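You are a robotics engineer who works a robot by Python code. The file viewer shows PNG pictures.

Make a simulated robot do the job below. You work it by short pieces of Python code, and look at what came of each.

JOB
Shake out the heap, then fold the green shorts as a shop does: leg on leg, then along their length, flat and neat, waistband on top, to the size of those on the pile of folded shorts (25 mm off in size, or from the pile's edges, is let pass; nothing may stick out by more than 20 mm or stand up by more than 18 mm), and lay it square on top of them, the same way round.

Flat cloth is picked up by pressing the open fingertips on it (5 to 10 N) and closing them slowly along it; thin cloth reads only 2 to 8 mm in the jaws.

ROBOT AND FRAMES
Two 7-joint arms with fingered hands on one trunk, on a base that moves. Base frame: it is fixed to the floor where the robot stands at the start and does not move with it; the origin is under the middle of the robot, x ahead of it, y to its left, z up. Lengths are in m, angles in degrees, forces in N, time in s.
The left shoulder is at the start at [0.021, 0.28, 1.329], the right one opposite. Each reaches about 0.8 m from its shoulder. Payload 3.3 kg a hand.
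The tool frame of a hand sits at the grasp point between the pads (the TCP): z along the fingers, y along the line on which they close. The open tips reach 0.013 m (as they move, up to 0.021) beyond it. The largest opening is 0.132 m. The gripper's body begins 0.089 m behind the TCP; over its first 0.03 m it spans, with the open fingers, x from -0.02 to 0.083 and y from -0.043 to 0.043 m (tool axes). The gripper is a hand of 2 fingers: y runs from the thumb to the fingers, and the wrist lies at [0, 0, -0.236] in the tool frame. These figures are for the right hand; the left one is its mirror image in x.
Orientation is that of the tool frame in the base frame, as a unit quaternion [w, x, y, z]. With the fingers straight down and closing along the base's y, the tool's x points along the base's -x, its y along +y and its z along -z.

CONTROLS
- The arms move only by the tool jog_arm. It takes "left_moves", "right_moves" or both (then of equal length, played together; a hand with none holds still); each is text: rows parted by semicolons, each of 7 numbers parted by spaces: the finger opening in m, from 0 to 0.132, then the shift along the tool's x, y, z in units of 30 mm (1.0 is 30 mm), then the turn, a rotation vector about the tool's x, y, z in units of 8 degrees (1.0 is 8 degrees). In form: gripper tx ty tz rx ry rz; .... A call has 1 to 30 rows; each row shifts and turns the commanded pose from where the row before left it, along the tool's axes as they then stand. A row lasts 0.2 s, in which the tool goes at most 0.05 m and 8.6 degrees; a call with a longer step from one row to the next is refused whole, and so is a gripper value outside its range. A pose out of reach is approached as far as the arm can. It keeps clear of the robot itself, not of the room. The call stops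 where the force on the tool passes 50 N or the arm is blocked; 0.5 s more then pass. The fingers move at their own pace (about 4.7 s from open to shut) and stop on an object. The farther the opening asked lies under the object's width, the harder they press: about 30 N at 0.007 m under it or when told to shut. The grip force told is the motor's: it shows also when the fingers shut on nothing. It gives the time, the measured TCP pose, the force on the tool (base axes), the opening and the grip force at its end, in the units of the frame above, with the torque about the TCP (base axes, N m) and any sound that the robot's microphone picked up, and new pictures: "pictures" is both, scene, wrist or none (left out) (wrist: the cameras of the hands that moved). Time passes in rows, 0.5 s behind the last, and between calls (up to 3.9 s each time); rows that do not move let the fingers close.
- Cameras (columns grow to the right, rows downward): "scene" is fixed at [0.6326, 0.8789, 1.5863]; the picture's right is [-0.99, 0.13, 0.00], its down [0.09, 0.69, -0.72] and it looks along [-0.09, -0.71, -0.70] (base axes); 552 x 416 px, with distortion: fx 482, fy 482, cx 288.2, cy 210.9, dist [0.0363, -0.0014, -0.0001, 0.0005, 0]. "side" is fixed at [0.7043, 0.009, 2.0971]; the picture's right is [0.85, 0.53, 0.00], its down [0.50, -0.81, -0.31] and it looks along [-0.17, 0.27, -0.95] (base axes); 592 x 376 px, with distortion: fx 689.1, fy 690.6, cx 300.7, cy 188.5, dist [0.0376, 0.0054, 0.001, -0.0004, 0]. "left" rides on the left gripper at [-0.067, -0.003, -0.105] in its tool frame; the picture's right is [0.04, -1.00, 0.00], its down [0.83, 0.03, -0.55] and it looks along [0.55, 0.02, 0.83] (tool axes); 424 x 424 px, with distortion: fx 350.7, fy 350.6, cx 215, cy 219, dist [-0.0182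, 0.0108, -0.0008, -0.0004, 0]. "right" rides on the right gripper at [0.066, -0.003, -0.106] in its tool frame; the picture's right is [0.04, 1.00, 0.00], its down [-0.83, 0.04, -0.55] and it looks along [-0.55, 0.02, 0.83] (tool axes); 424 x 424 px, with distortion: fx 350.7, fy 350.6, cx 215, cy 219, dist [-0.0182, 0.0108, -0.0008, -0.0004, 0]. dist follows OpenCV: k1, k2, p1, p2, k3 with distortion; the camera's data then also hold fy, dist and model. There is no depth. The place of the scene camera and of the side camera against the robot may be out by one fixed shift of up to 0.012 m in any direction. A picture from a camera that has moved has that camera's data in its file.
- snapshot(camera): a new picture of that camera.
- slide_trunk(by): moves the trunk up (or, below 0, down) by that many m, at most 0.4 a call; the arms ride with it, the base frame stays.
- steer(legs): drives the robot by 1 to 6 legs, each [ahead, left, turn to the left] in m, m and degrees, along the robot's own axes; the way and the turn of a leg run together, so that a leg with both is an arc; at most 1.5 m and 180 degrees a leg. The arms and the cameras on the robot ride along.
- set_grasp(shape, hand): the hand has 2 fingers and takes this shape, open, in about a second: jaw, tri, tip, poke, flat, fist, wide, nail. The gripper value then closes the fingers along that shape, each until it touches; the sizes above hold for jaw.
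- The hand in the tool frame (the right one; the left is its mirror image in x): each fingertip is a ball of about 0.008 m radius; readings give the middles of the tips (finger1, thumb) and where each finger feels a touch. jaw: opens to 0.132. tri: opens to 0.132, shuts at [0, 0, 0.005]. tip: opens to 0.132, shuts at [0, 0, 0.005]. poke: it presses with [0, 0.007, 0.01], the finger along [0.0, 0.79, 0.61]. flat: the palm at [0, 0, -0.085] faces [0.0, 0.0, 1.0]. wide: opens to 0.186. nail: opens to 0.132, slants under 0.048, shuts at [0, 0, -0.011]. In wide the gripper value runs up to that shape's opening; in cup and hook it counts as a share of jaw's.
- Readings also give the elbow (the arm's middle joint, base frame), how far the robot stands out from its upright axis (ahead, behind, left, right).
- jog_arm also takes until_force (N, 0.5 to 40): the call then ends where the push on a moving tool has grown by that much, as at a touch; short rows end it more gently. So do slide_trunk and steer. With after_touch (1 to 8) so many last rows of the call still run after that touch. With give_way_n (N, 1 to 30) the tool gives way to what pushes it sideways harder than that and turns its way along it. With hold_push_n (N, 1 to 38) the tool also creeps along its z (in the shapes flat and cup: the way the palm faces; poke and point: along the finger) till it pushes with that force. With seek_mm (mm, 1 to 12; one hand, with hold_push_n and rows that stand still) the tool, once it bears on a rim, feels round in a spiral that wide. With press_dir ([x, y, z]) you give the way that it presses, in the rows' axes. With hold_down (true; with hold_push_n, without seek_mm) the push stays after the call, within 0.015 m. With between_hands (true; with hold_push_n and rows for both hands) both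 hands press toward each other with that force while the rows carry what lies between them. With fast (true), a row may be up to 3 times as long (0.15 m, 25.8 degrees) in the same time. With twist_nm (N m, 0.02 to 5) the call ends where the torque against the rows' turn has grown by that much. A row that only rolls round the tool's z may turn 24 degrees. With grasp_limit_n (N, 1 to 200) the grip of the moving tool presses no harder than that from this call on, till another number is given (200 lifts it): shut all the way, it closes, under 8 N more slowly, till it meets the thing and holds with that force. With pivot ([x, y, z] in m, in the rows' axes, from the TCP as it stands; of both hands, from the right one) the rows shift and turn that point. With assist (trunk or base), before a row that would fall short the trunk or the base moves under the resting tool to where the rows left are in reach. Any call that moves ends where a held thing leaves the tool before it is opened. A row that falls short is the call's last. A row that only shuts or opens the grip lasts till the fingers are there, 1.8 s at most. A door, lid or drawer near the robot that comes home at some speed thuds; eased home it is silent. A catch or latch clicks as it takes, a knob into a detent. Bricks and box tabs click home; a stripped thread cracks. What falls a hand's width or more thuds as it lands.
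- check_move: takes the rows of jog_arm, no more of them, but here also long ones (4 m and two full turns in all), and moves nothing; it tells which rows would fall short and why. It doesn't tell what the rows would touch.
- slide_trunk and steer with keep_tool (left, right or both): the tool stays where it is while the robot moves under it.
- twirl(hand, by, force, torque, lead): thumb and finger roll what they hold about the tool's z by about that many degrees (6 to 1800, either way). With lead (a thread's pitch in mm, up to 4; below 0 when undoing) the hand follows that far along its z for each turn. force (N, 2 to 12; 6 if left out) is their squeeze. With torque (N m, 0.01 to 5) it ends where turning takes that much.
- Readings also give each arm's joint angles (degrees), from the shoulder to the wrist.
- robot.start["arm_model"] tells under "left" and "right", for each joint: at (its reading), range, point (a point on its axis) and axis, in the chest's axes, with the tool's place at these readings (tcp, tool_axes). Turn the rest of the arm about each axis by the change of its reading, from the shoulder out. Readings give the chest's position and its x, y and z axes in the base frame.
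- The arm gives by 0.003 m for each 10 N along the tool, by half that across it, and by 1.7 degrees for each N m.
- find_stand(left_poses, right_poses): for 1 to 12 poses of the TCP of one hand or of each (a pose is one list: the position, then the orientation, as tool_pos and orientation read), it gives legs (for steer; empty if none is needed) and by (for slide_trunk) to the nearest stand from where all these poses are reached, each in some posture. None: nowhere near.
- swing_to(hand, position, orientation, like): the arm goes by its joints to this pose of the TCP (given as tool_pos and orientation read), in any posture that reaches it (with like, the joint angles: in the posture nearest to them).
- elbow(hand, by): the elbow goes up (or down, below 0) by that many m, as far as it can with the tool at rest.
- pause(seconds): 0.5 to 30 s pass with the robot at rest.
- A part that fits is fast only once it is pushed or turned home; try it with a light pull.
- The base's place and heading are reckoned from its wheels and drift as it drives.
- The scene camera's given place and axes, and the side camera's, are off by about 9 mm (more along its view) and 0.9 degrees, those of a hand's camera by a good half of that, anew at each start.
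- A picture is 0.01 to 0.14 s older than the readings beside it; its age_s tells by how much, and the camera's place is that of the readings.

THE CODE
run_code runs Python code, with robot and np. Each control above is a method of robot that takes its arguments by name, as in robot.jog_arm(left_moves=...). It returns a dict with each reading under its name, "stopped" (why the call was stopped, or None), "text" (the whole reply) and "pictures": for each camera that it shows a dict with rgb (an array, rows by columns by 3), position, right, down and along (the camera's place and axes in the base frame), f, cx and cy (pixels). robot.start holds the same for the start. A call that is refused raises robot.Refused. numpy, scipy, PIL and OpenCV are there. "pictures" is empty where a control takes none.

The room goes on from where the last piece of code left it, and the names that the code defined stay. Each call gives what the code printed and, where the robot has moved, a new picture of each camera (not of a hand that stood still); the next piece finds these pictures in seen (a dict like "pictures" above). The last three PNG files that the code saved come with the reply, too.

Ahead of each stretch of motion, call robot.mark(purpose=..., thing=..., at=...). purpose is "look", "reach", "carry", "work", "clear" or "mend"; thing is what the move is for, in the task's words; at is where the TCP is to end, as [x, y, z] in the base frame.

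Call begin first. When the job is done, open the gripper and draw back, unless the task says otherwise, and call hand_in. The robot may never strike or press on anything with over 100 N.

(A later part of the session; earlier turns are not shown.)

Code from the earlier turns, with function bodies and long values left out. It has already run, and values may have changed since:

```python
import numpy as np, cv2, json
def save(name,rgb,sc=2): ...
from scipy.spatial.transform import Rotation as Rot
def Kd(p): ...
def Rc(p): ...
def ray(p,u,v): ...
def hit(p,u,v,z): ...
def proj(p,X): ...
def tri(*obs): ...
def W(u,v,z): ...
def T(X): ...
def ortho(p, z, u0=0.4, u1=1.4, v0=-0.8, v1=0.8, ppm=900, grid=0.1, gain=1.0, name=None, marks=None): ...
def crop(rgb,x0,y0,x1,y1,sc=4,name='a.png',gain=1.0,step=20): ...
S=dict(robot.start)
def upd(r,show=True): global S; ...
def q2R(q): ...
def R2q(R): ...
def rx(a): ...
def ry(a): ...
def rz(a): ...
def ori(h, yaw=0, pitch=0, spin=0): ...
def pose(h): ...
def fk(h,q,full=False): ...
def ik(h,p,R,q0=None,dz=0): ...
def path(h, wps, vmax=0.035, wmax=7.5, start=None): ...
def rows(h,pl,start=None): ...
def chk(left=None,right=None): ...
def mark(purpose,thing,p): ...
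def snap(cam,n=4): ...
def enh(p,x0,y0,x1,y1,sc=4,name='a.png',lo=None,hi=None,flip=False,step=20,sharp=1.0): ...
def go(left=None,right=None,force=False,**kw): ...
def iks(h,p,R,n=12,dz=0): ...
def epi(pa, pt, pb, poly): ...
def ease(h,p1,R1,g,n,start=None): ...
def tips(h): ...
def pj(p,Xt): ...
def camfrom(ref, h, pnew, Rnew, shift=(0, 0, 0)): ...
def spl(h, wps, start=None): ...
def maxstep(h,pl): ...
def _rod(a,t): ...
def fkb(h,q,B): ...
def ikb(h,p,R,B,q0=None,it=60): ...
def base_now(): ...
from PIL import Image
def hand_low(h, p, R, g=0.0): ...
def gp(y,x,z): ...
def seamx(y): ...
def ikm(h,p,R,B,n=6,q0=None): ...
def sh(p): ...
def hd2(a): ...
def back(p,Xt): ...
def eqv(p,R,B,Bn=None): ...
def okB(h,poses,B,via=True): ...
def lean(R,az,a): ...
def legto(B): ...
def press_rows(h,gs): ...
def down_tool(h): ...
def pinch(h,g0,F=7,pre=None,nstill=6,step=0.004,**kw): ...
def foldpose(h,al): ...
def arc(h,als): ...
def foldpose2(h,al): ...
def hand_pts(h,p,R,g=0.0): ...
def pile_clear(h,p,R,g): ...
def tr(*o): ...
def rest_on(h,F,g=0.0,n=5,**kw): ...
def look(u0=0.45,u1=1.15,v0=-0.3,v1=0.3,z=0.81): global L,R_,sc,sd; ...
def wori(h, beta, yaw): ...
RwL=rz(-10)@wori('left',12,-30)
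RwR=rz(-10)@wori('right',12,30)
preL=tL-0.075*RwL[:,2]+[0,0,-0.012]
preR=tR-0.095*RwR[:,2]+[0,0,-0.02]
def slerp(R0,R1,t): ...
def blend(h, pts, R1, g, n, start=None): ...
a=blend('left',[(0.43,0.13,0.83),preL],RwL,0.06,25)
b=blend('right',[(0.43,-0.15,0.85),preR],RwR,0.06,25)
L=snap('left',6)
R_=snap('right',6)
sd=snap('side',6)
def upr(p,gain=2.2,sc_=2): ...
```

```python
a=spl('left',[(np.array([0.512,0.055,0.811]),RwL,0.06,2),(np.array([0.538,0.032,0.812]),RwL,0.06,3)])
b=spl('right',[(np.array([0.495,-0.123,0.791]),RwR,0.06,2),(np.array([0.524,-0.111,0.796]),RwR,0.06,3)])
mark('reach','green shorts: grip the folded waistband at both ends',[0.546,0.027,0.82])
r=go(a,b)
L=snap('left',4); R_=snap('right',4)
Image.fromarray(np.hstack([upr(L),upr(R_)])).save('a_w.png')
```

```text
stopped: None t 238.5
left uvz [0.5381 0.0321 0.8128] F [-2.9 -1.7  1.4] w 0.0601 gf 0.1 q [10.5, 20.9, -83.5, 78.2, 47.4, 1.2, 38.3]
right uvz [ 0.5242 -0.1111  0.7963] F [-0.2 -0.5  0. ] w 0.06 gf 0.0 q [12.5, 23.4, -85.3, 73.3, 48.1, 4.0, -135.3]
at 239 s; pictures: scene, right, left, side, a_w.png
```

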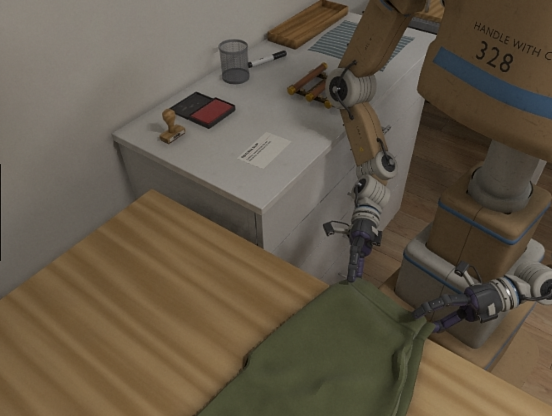

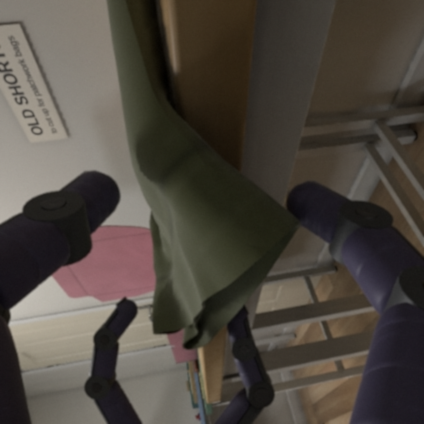

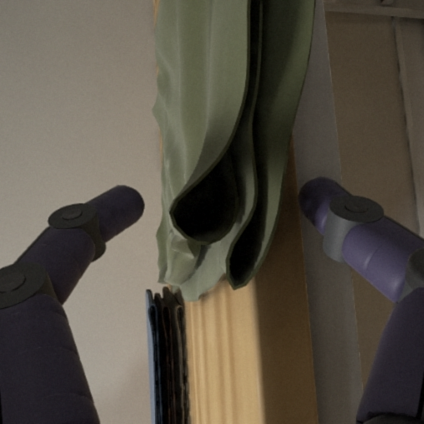

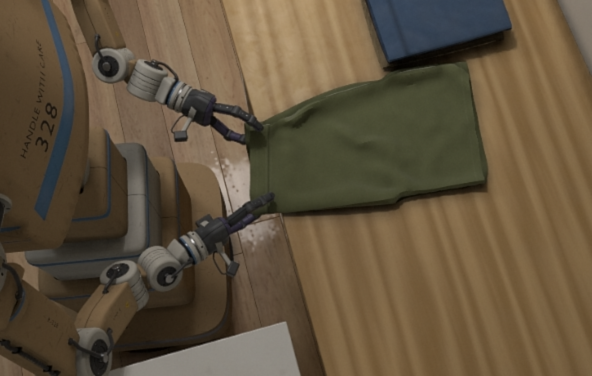

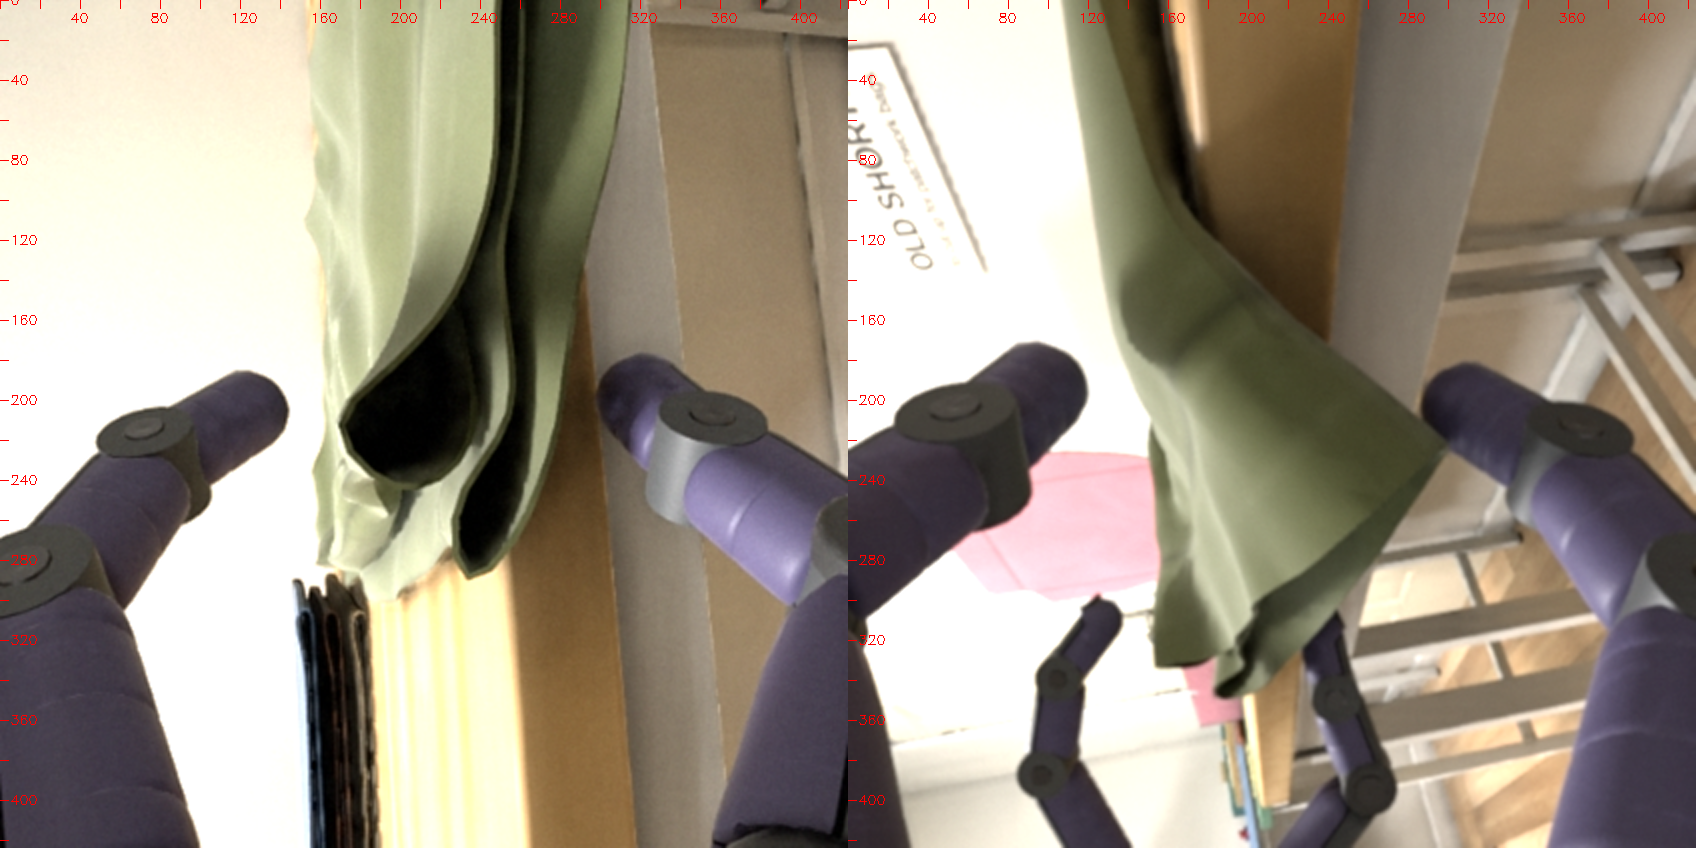

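```python
pL=pose('left')[0];pR=pose('right')[0]
n=11;a=[];b=[]
for i in range(1,n+1):
    t=i/n;g=0.06*(1-t)
    a.append((pL+np.array([0.008*t**2.5,-0.005*t,0.008*min(1,1.4*t)]),RwL,g))
    b.append((pR+np.array([0.012*min(1,1.3*t),0.005*t,0.017*min(1,1.2*t)]),RwR,g))
a+=[a[-1]]*4;b+=[b[-1]]*4
mark('reach','green shorts: grip the folded waistband at both ends',a[-1][0])
r=go(a,b)
print(S['left_fingertips'],S['right_fingertips'])
L=snap('left',4); R_=snap('right',4); sd=snap('side',6); sc=snap('scene',6)
Image.fromarray(np.hstack([upr(L),upr(R_)])).save('a_w.png')
ortho(sd,0.815,0.42,1.08,-0.3,0.25,ppm=1500,gain=1.8,name='a_o.png',grid=0.05)
enh(sc,320,240,470,380,sc=6,name='a_e2.png',lo=15,hi=110,step=10)
```

```text
stopped: None t 242.0
left uvz [0.5459 0.0275 0.8206] F [-3.2 -1.7  1.2] w 0.0159 gf 29.7 q [13.0, 21.7, -85.3, 80.1, 47.2, -1.9, 38.2]
right uvz [ 0.5352 -0.1067  0.8128] F [-0.4 -0.6 -0.3] w 0.0174 gf 30.0 q [14.3, 24.5, -85.3, 77.9, 46.8, 0.4, -136.9]
[[0.0005, 0.0061, 0.0012], [-0.0002, -0.0116, 0.0008]] [[-0.0003, 0.0069, 0.0006], [0.0001, -0.0127, 0.0013]]
at 242 s; pictures: scene, right, left, side, a_w.png, a_o.png, a_e2.png
```

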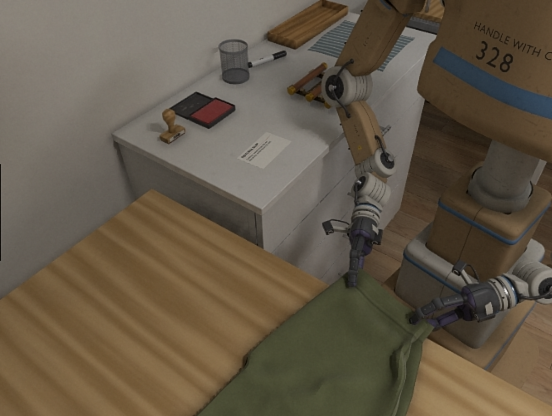

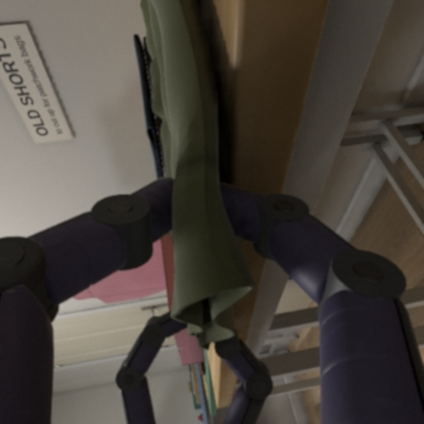

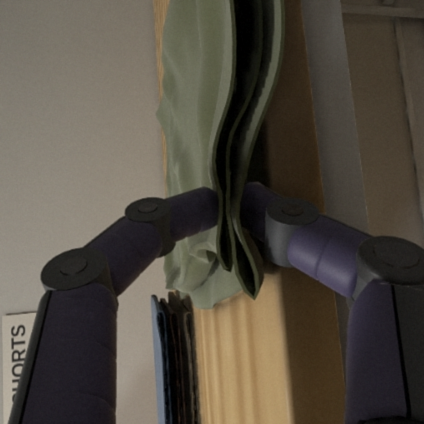

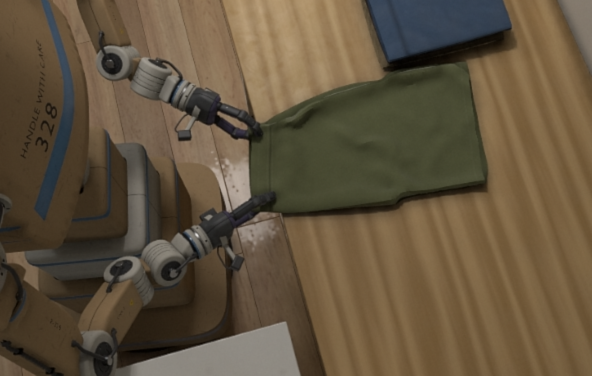

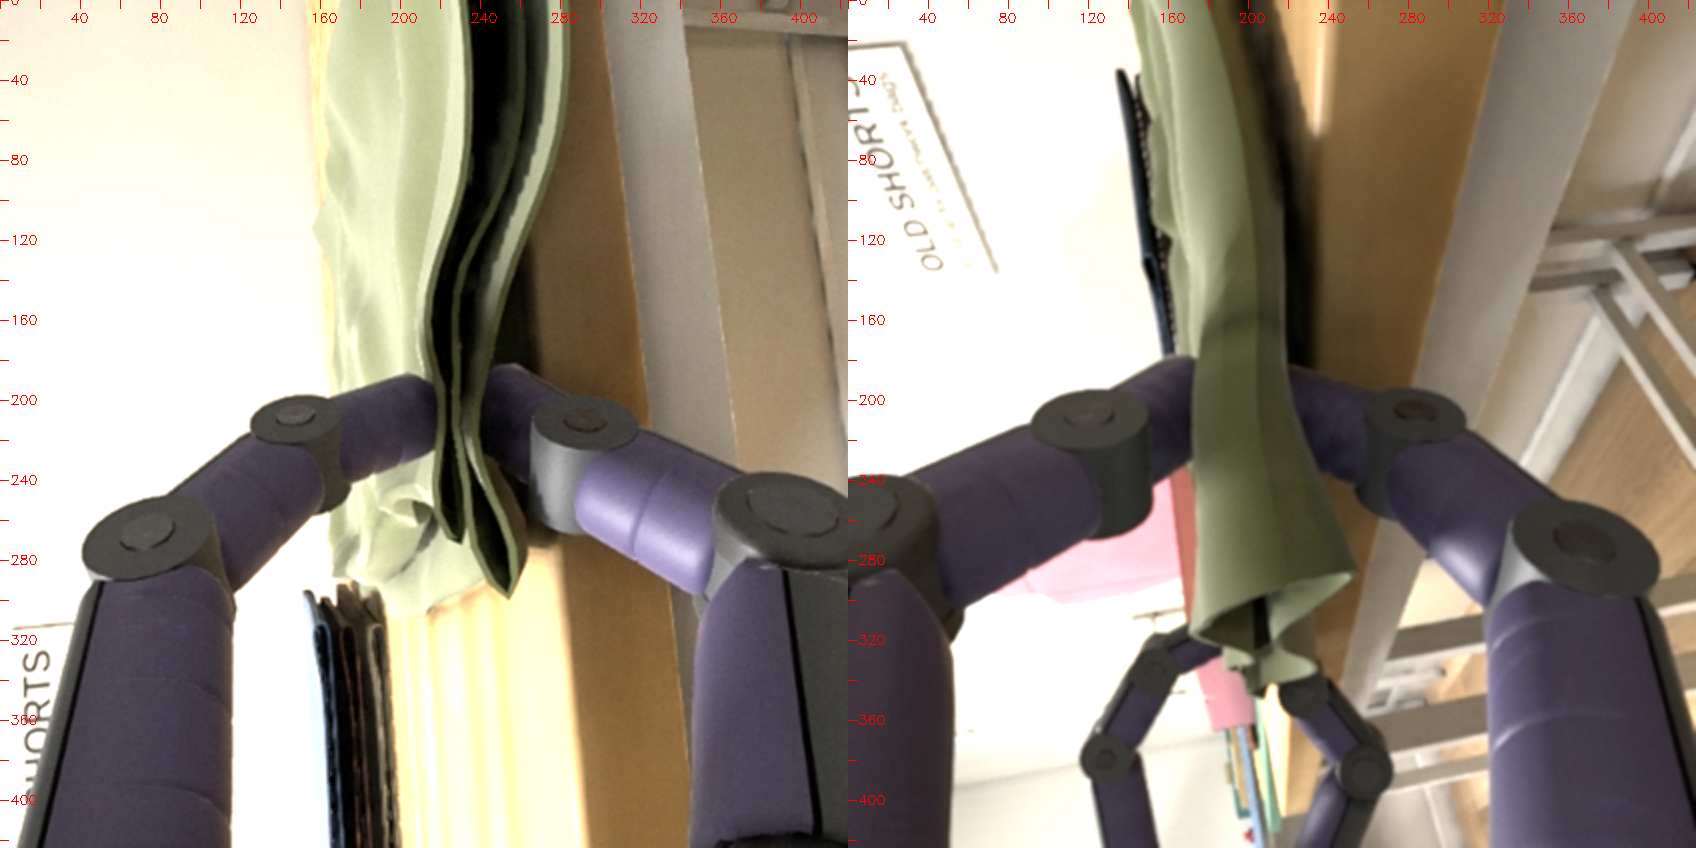

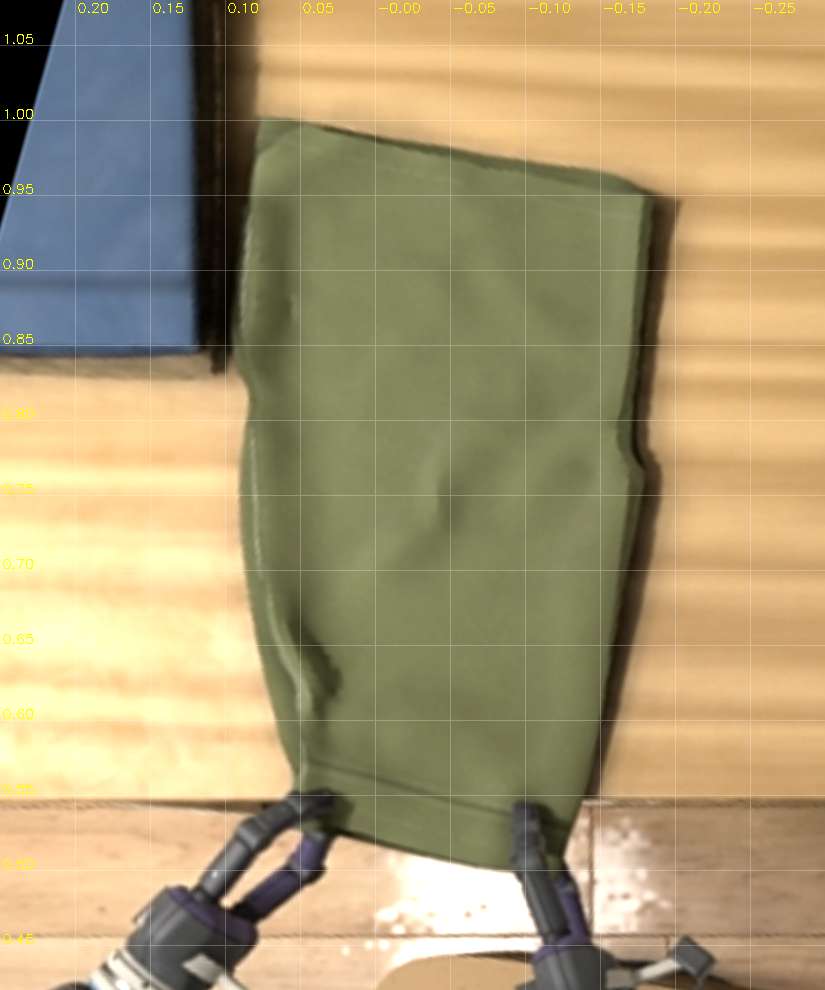

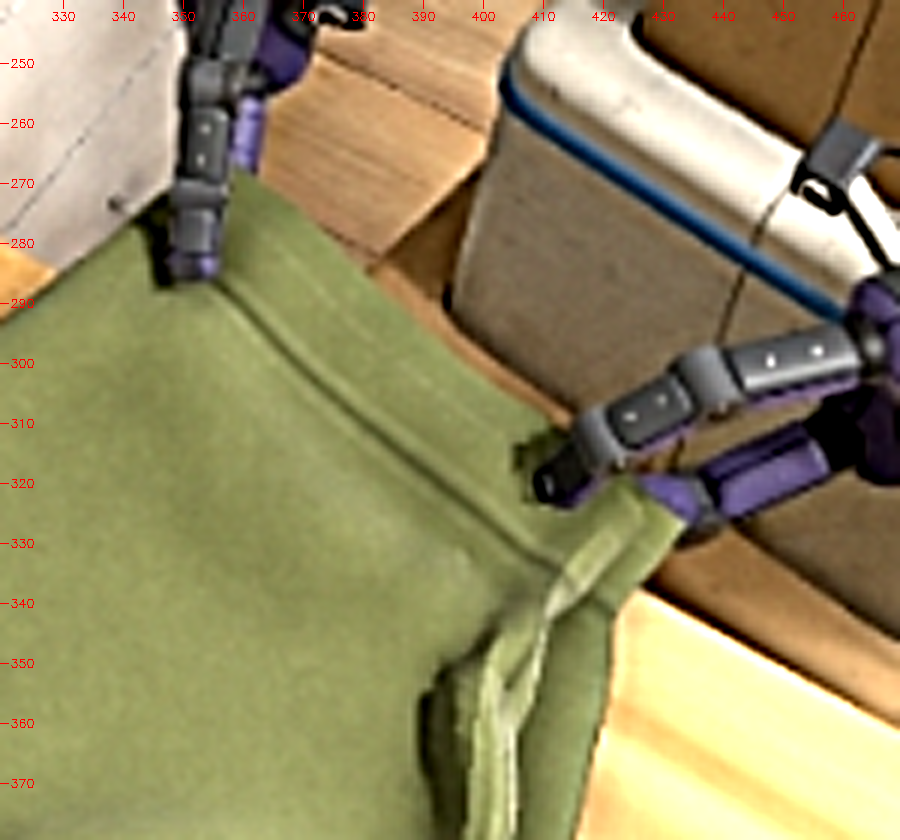

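```python
def onplane(p,px,ax,val):
    d=T(ray(p,*px)) if np.ndim(ray(p,*px))==1 else T(ray(p,*px)[1]);o=T(np.array(p['position']));return (o+(val-o[ax])/d[ax]*d).round(4)
print('pile top corner',onplane(L,(152,295),0,0.847),'bottom',onplane(L,(194,310),0,0.84),onplane(L,(160,400),0,0.847),onplane(L,(198,400),0,0.84))
pL,RL=pose('left');pR,RR=pose('right')
Rn=rz(-10.8)@ry(12)
G0={'left':Rn.T@RL,'right':Rn.T@RR}
dloc=rz(10.8)@(pL-pR);print(dloc)
Goff={'right':np.zeros(3),'left':np.array([dloc[0],dloc[1]+0.002,0.0])}
def G(h,P,be,yaw=0,roll=0):
    R=rz(yaw)@rx(roll)@ry(be) if 'rx' in globals() else rz(yaw)@ry(be)
    return np.array(P,float)+R@Goff[h],R@G0[h]
def rx(a): return Rot.from_euler('x',a,degrees=True).as_matrix()
def both(wps,g=0.0):
    return [spl(h,[G(h,*w[:-1])+(g,w[-1]) for w in wps]) for h in ('left','right')]
def okB2(seq,B):
    k={h+'_moves':rows(h,[eqv(*G(h,*w),B)+(0.0,) for w in seq]) for h in ('left','right')}
    return [x[:150] for x in robot.check_move(**k)['text'].split('\n') if 'fingertips' not in x]
vR=0.1376
lay=[((0.78,vR,1.255),55),((0.95,vR,1.255),45),((1.02,vR,1.185),35),((1.085,vR,1.11),28),((1.03,vR,1.07),28),((0.93,vR,0.98),28),((0.875,vR,0.88),25)]
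for B in ([0.41,0.14,0,-0.06],[0.42,0.15,0,-0.06],[0.41,0.14,3,-0.06],[0.41,0.14,0,0.0]):
    print(B,okB2([((0.82,vR,1.0),40),((0.82,vR,1.15),50)]+lay,B))
    for h in ('left','right'):
        q=np.array(S[h+'_joint angles']);o=[]
        for w in [((0.82,vR,1.0),40),((0.82,vR,1.15),50)]+lay:
            q,e1,e2=ikb(h,*G(h,*w),B,q);o.append('%d/%d/%.0f'%(q[3],q[4],e1+4*e2))
        print('  ',h,o)
```

```text
pile top corner [0.847  0.081  0.8445] bottom [0.84   0.1018 0.7974] [0.847  0.1989 0.8418] [0.84   0.2022 0.7994]
[-0.01470403  0.13378786  0.0078    ]
[0.41, 0.14, 0, -0.06] ['left hand would fall short: row 2, 3, 4 (row 2: joint 7 at its end (1 is at the shoulder); short by 0.006 m and 0.0 degrees; another posture of the ar']
   left ['137/-26/0', '137/-79/4', '124/-81/30', '97/-71/0', '93/-49/0', '79/-26/0', '95/-20/0', '113/4/0', '104/33/0']
   right ['122/-45/0', '122/-80/0', '118/-81/0', '84/-66/0', '80/-44/0', '62/-21/0', '81/-16/0', '99/8/0', '89/41/0']
[0.42, 0.15, 0, -0.06] ['left hand would fall short: row 2, 3, 4 (row 2: joint 4 at its end (1 is at the shoulder); short by 0.12 m and 7.0 degrees; another posture of the arm']
   left ['139/-25/0', '138/-62/15', '124/-81/42', '99/-72/0', '96/-51/0', '82/-27/0', '98/-21/0', '115/5/0', '106/35/0']
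   right ['126/-49/0', '127/-80/0', '122/-81/0', '89/-66/0', '84/-45/0', '68/-21/0', '85/-16/0', '102/10/0', '92/43/0']
[0.41, 0.14, 3, -0.06] ['left hand would fall short: row 3 (row 3: joint 5, 7 at its end (1 is at the shoulder); short by 0.085 m and 3.0 degrees; another posture of the arm r']
   left ['134/-30/0', '134/-70/0', '123/-81/20', '92/-70/0', '89/-49/0', '73/-27/0', '91/-21/0', '109/1/0', '102/28/0']
   right ['126/-43/0', '129/7/22', '132/12/124', '100/17/38', '91/-3/31', '69/-21/0', '85/-21/0', '102/-15/0', '95/-3/0']
[0.41, 0.14, 0, 0.0] ['left hand would fall short: row 3, 4 (row 3: joint 3, 4, 7 at its end (1 is at the shoulder); short by 0.071 m and 3.0 degrees; another posture of the']
   left ['129/-6/0', '139/-68/0', '133/-81/34', '102/-72/0', '95/-47/0', '75/-23/0', '90/-15/0', '103/8/0', '90/29/0']
   right ['116/-4/0', '123/-80/0', '125/-81/0', '90/-63/0', '81/-37/0', '57/-14/0', '75/-7/0', '89/17/0', '73/40/0']
at 242 s; pictures: scene, side
```

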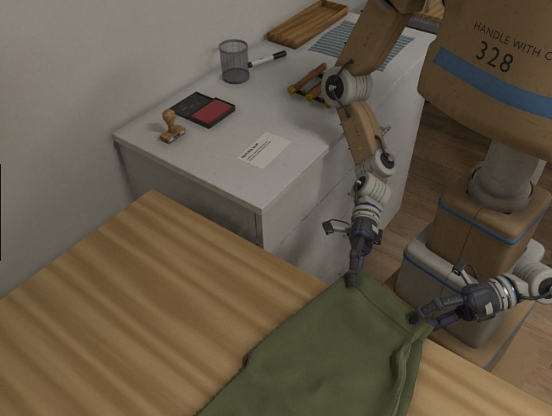

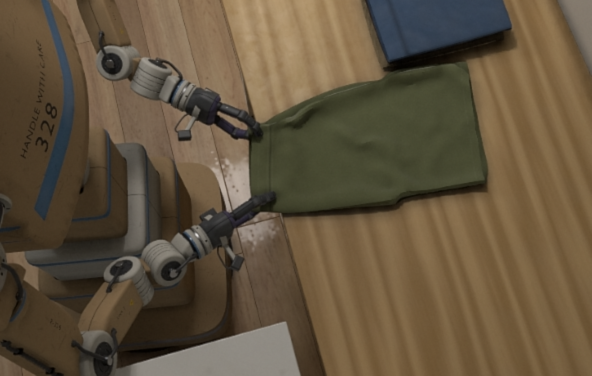

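```python
wps=[((0.548,-0.109,0.855),24,-10.8,4),((0.595,-0.118,0.97),41,-10.8,5),((0.64,-0.126,1.11),47,-10.8,6),((0.658,-0.124,1.215),47,-10.5,5),((0.662,-0.095,1.252),46,-10,3),((0.663,-0.05,1.258),46,-9.6,4)]
a,b=both(wps)
mark('carry','green shorts: lift by the waistband, to fold them along their length on the pile',wps[-1][0])
r=go(a,b)
r=robot.pause(seconds=1.0);upd(r,False)
L=snap('left',4); R_=snap('right',4); sd=snap('side',6); sc=snap('scene',6)
Image.fromarray(np.hstack([upr(L),upr(R_)])).save('a_w.png')
enh(sc,180,100,552,416,sc=3,name='a_e2.png',lo=10,hi=120,step=20)
enh(sd,200,20,500,280,sc=3,name='a_e.png',lo=10,hi=120,step=20)
```

```text
stopped: None t 248.5
left uvz [0.6748 0.0867 1.2687] F [-2.1 -1.5 -0.6] w 0.0151 gf 29.8 q [110.8, 38.8, -69.3, 105.1, -73.8, -2.8, 149.7]
right uvz [ 0.6636 -0.0489  1.2582] F [-0.2 -0.6 -0.8] w 0.0151 gf 29.8 q [109.8, 17.2, -72.2, 92.0, -70.7, -11.6, -26.6]
at 250 s; pictures: scene, right, left, side, a_w.png, a_e2.png, a_e.png
```

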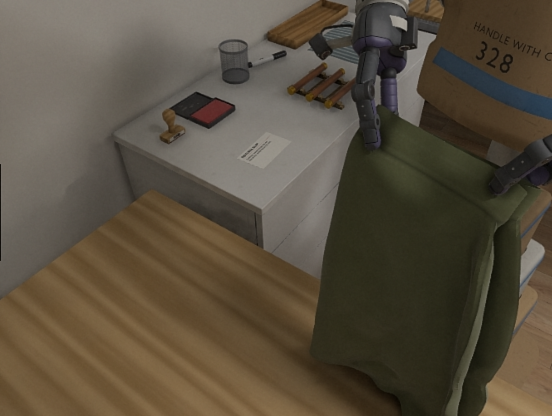

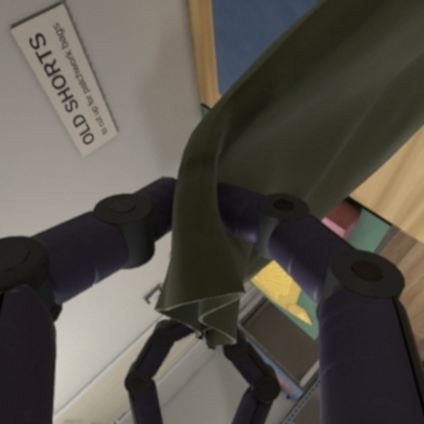

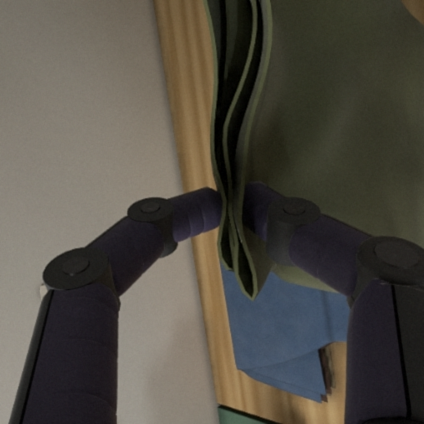

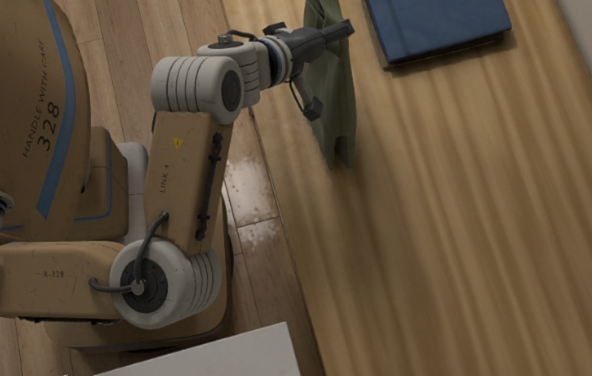

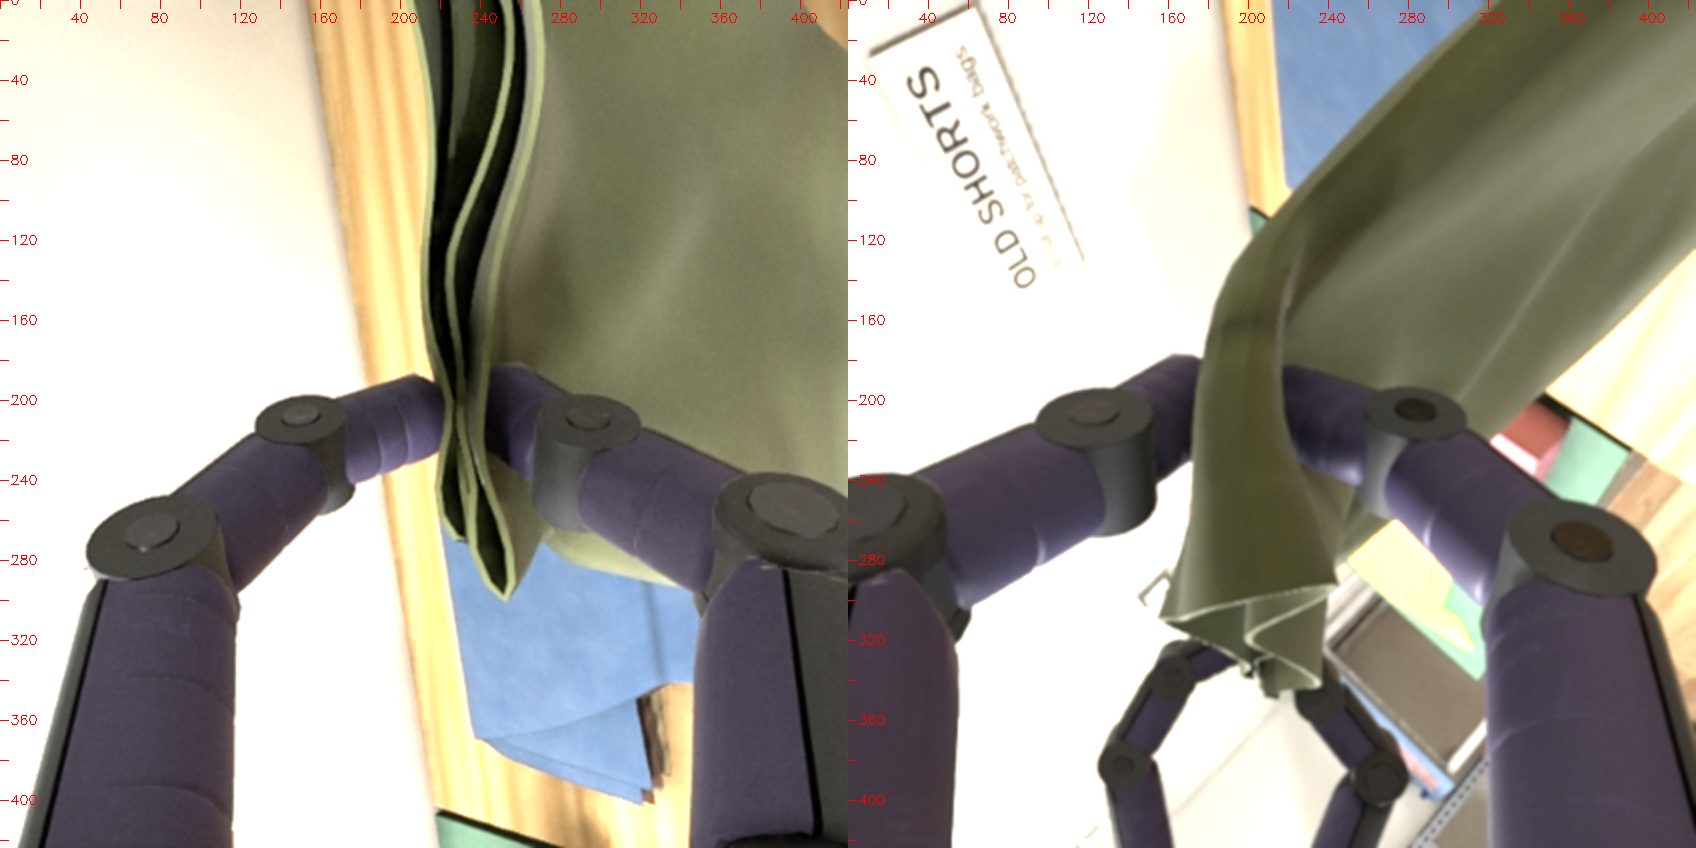

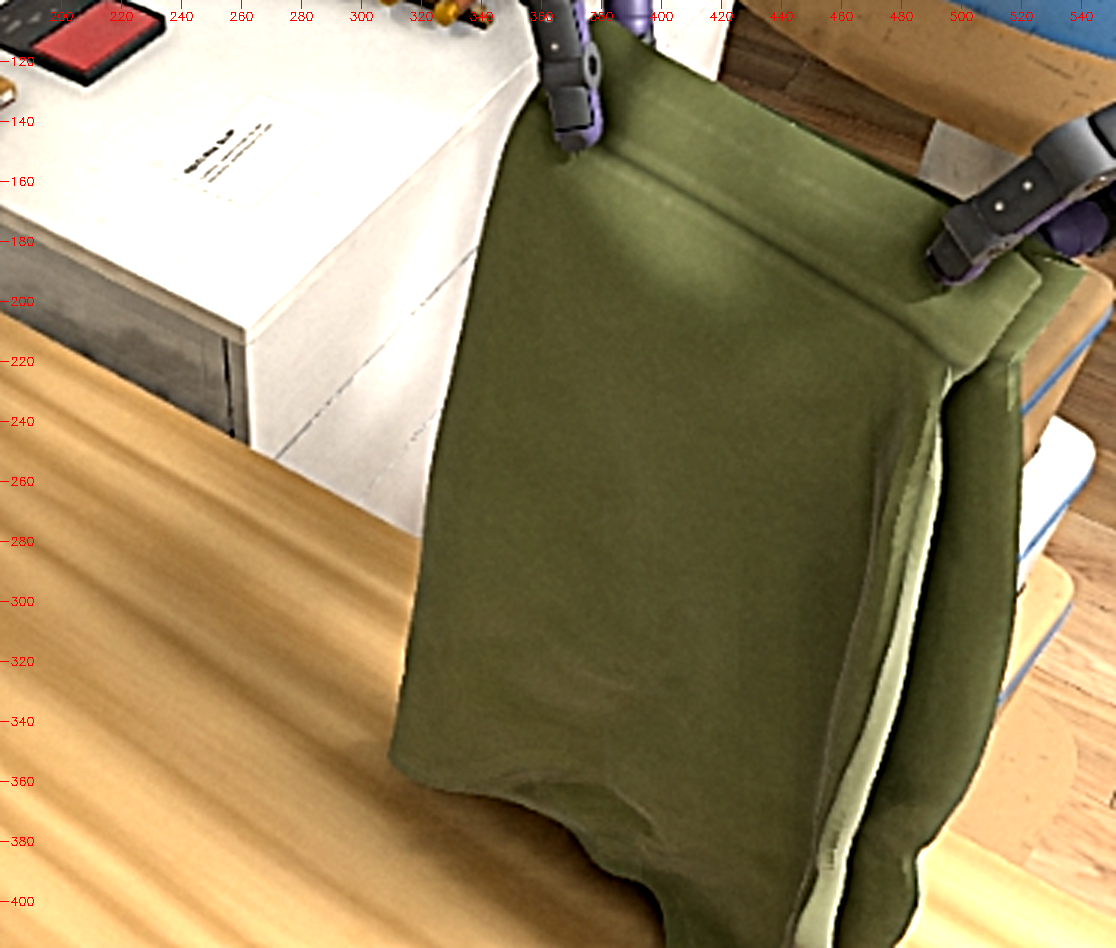

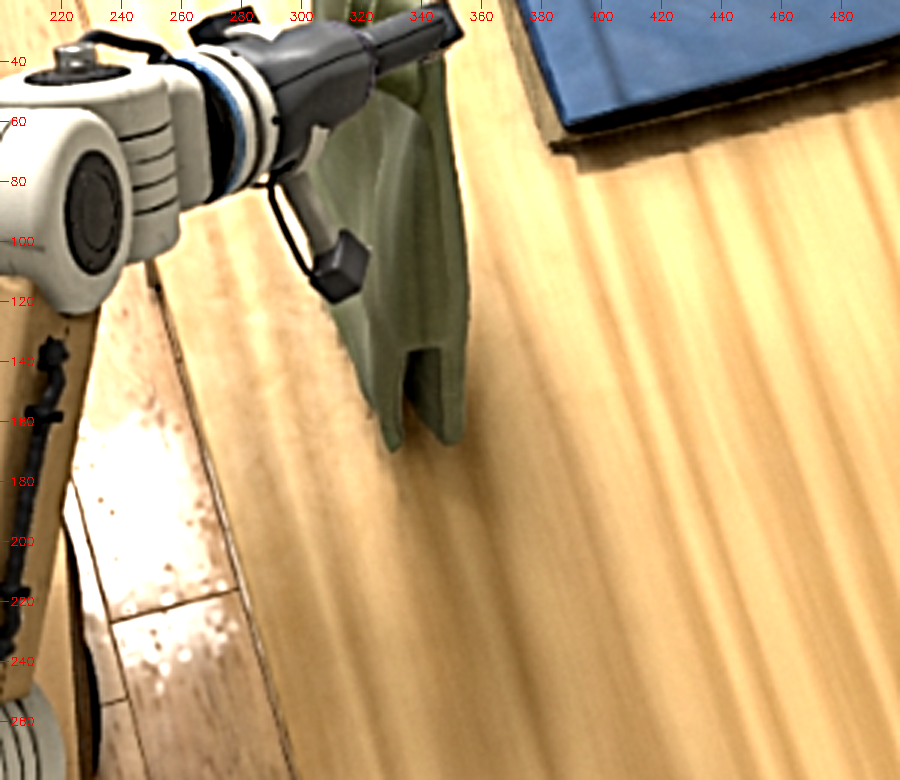

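```python
def tipobs(h): 
    p,R=pose(h);return p+R@np.array([0,0,0.001])
for h in ('left','right'): print(h,'scene pred',pj(sc,np.array([tipobs(h)]))[0].round(1),'side',pj(sd,np.array([tipobs(h)]))[0].round(1))
for o in ((0,0),(-4,3),(-8,6)):
    print(o,tr((sc,311+o[0],355+o[1]),(sd,351+1,166+1)))
# scene offset at the table, from the crotch notch earlier
for z in (0.82,0.84): print(T(hit(sd,332,170,z)).round(3),T(hit(sd,352,168,z)).round(3))
pR=pose('right')[0]
nrm=rz(-9.6)@np.array([1,0,0.])
def onpl(p,px,off):
    d=T(ray(p,*px)) if np.ndim(ray(p,*px))==1 else T(ray(p,*px)[1]);o=T(np.array(p['position']));t=(off+(pR-o)@nrm)/(d@nrm);X=o+t*d
    return (rz(9.6)@(X-pR)).round(3)
for nm,px in (('inner hem',(311,355)),('hem',(355,367)),('hem',(380,387)),('hem',(400,400)),('fold mid',(325,260)),('outer seam',(478,330)),('outer seam',(460,405))):
    print(nm,[onpl(sc,(px[0]-5,px[1]+4),o) for o in (0.02,0.035)])
```

```text
left scene pred [485.8 194.2] side [318.9 -46.8]
right scene pred [367.7 149.7] side [337.7  39.8]
(0, 0) (array([ 0.7033, -0.0859,  0.8231]), array([0.003, 0.003]))
(-4, 3) (array([ 0.7068, -0.0872,  0.8181]), array([0.0009, 0.0009]))
(-8, 6) (array([ 0.7103, -0.0885,  0.8131]), array([0.0048, 0.0048]))
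[ 0.666 -0.083  0.82 ] [ 0.705 -0.089  0.82 ]
[ 0.663 -0.089  0.84 ] [ 0.702 -0.096  0.84 ]
inner hem [array([ 0.02 , -0.059, -0.517]), array([ 0.035, -0.046, -0.481])]
hem [array([ 0.02 ,  0.04 , -0.431]), array([ 0.035,  0.048, -0.399])]
hem [array([ 0.02 ,  0.091, -0.427]), array([ 0.035,  0.098, -0.395])]
hem [array([ 0.02 ,  0.128, -0.416]), array([ 0.035,  0.133, -0.384])]
fold mid [array([ 0.02 , -0.041, -0.22 ]), array([ 0.035, -0.029, -0.197])]
outer seam [array([ 0.02 ,  0.185, -0.149]), array([ 0.035,  0.188, -0.129])]
outer seam [array([ 0.02 ,  0.205, -0.309]), array([ 0.035,  0.207, -0.282])]
at 250 s; pictures: none, as the robot has not moved
```

```python
B4=[0.235,0.142,0,-0.06]
mark('carry','green shorts: to the pile',[0.755,0.138,1.258])
lg=legto(B4);print(lg)
r=robot.steer(legs=[lg]);upd(r);print(base_now())
pR=pose('right')[0]
a,b=[ease(h,*G(h,(pR[0],0.140,1.259),46,0,-4.5),0.0,5) for h in ('left','right')]
print(a[-1][0],b[-1][0])
r=go(a,b)
r=robot.pause(seconds=1.0);upd(r,False)
L=snap('left',4); R_=snap('right',4); sd=snap('side',6); sc=snap('scene',6)
Image.fromarray(np.hstack([upr(L),upr(R_)])).save('a_w.png')
enh(sd,230,0,530,160,sc=4,name='a_e.png',lo=10,hi=120,step=20)
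```

```text
[0.075, 0.106, 9.6]
stopped: None t 251.8
left uvz [0.7422 0.2739 1.2688] F [-2.  -1.7 -0.7] w 0.0151 gf 29.6 q [110.8, 38.8, -69.3, 105.1, -73.8, -2.8, 149.8]
right uvz [0.7548 0.138  1.258 ] F [-0.2 -0.3 -1.2] w 0.0151 gf 30.1 q [109.7, 17.3, -72.2, 92.0, -70.7, -11.6, -26.7]
[np.float64(0.23877744104763937), np.float64(0.13937569245295647), 0.10000000000000142, -0.056499999999999995]
[0.7446154  0.27619915 1.25889079] [0.75482968 0.14       1.259     ]
stopped: None t 254.2
left uvz [0.7439 0.2755 1.2598] F [-1.9 -1.9 -0.2] w 0.0151 gf 29.6 q [106.5, 42.3, -67.9, 107.3, -69.3, -3.3, 149.2]
right uvz [0.7552 0.1401 1.2587] F [-0.1 -0.5 -1.2] w 0.015 gf 30.1 q [114.6, 14.3, -77.3, 88.7, -70.9, -8.4, -26.3]
at 256 s; pictures: scene, right, left, side, a_w.png, a_e.png
```

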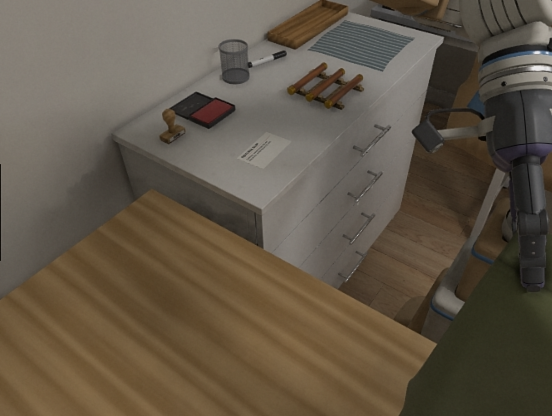

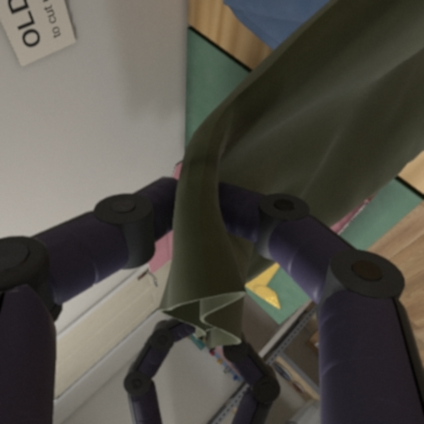

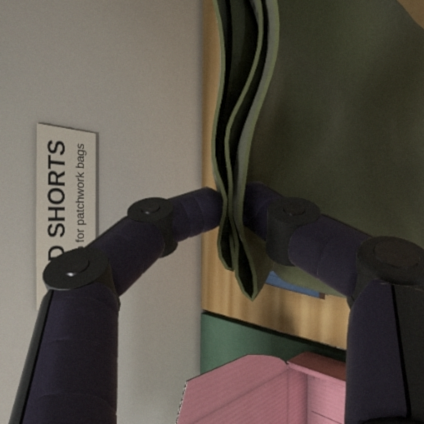

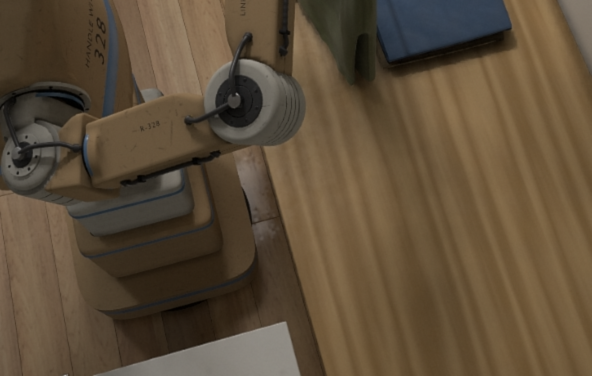

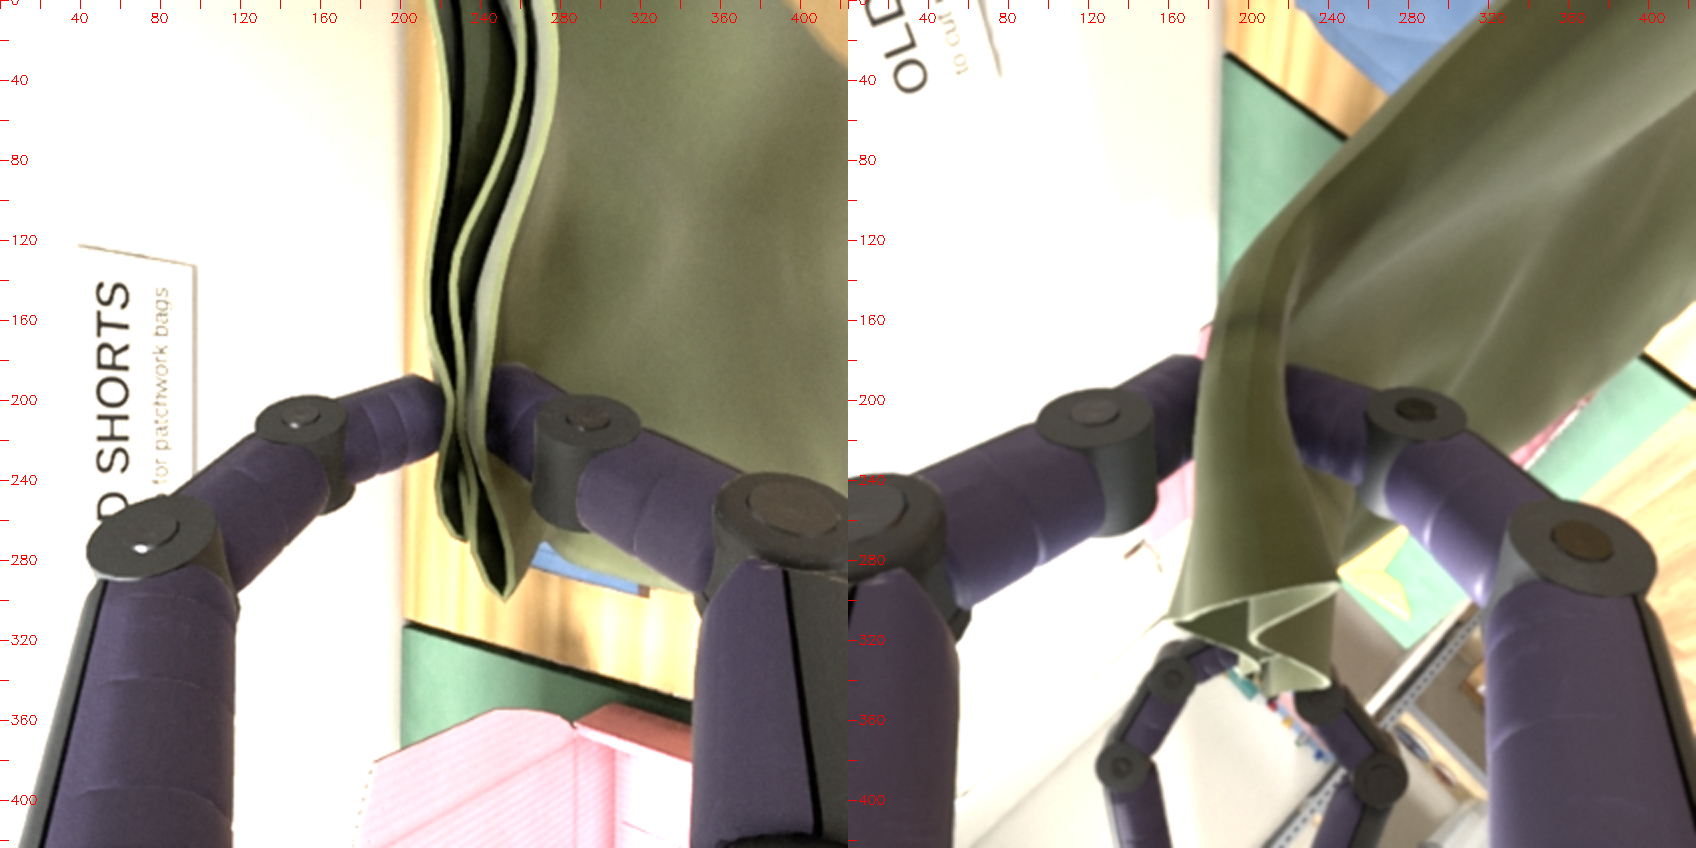

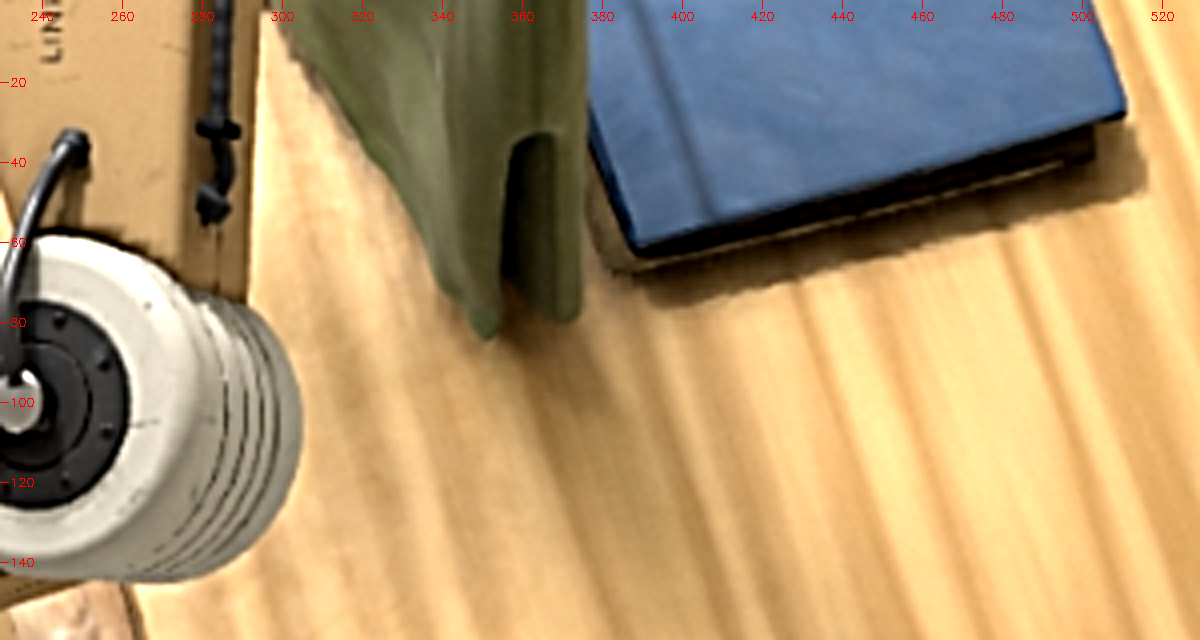

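```python
for nm,px in (('far leg',(371,80)),('near leg',(351,84))):
    print(nm,[T(hit(sd,px[0],px[1],z)).round(3) for z in (0.815,0.825)])
print('crotch',[T(hit(sd,364,33,z)).round(3) for z in (1.0,1.02,1.04)])
print('pile corners',T(hit(sd,389,62,0.843)).round(3),T(hit(sd,511,27,0.843)).round(3))
print('outer near leg',[T(hit(sd,300,5,z)).round(3) for z in (0.82,0.85,0.9)])
# earlier (base further back) wrist view of the pile for odometry check
print('pile hem corner via left cam',T(hit(L,323,297,0.838)).round(3))
```

```text
far leg [array([0.799, 0.087, 0.815]), array([0.797, 0.082, 0.825])]
near leg [array([0.757, 0.089, 0.815]), array([0.755, 0.085, 0.825])]
crotch [array([0.769, 0.094, 1.   ]), array([0.764, 0.083, 1.02 ]), array([0.759, 0.072, 1.04 ])]
pile corners [0.84  0.103 0.843] [1.107 0.113 0.843]
outer near leg [array([0.704, 0.294, 0.82 ]), array([0.699, 0.276, 0.85 ]), array([0.69 , 0.244, 0.9  ])]
pile hem corner via left cam [0.924 0.406 0.838]
at 256 s; pictures: none, as the robot has not moved
```

```python
p,R=pose('right');ft=np.array(S['right_fingertips'])
up=max([p+R@f for f in ft],key=lambda x:x[2]);print(up,pj(sc,np.array([up]))[0])
el=T(np.array(S['right_elbow']));print(el,pj(sd,np.array([el]))[0])
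enh(sc,400,180,552,416,sc=4,name='a_e2.png',lo=5,hi=110,step=10)
enh(sd,190,40,400,160,sc=5,name='a_e.png',lo=10,hi=140,step=10)
i1=ortho(L,0.838,0.8,1.25,0.2,0.75,ppm=1500,gain=1.5,grid=0.05);i2=ortho(R_,0.838,0.8,1.25,0.2,0.75,ppm=1500,gain=1.5,grid=0.05);Image.fromarray(np.hstack([i1,i2])).save('a_o.png')
```

```text
[0.76498257 0.14145341 1.26578788] [515.23191155 281.7630897 ]
[ 0.51981497 -0.18435129  1.396     ] [253.67207001 109.48821781]
at 256 s; pictures: a_e2.png, a_e.png, a_o.png
```

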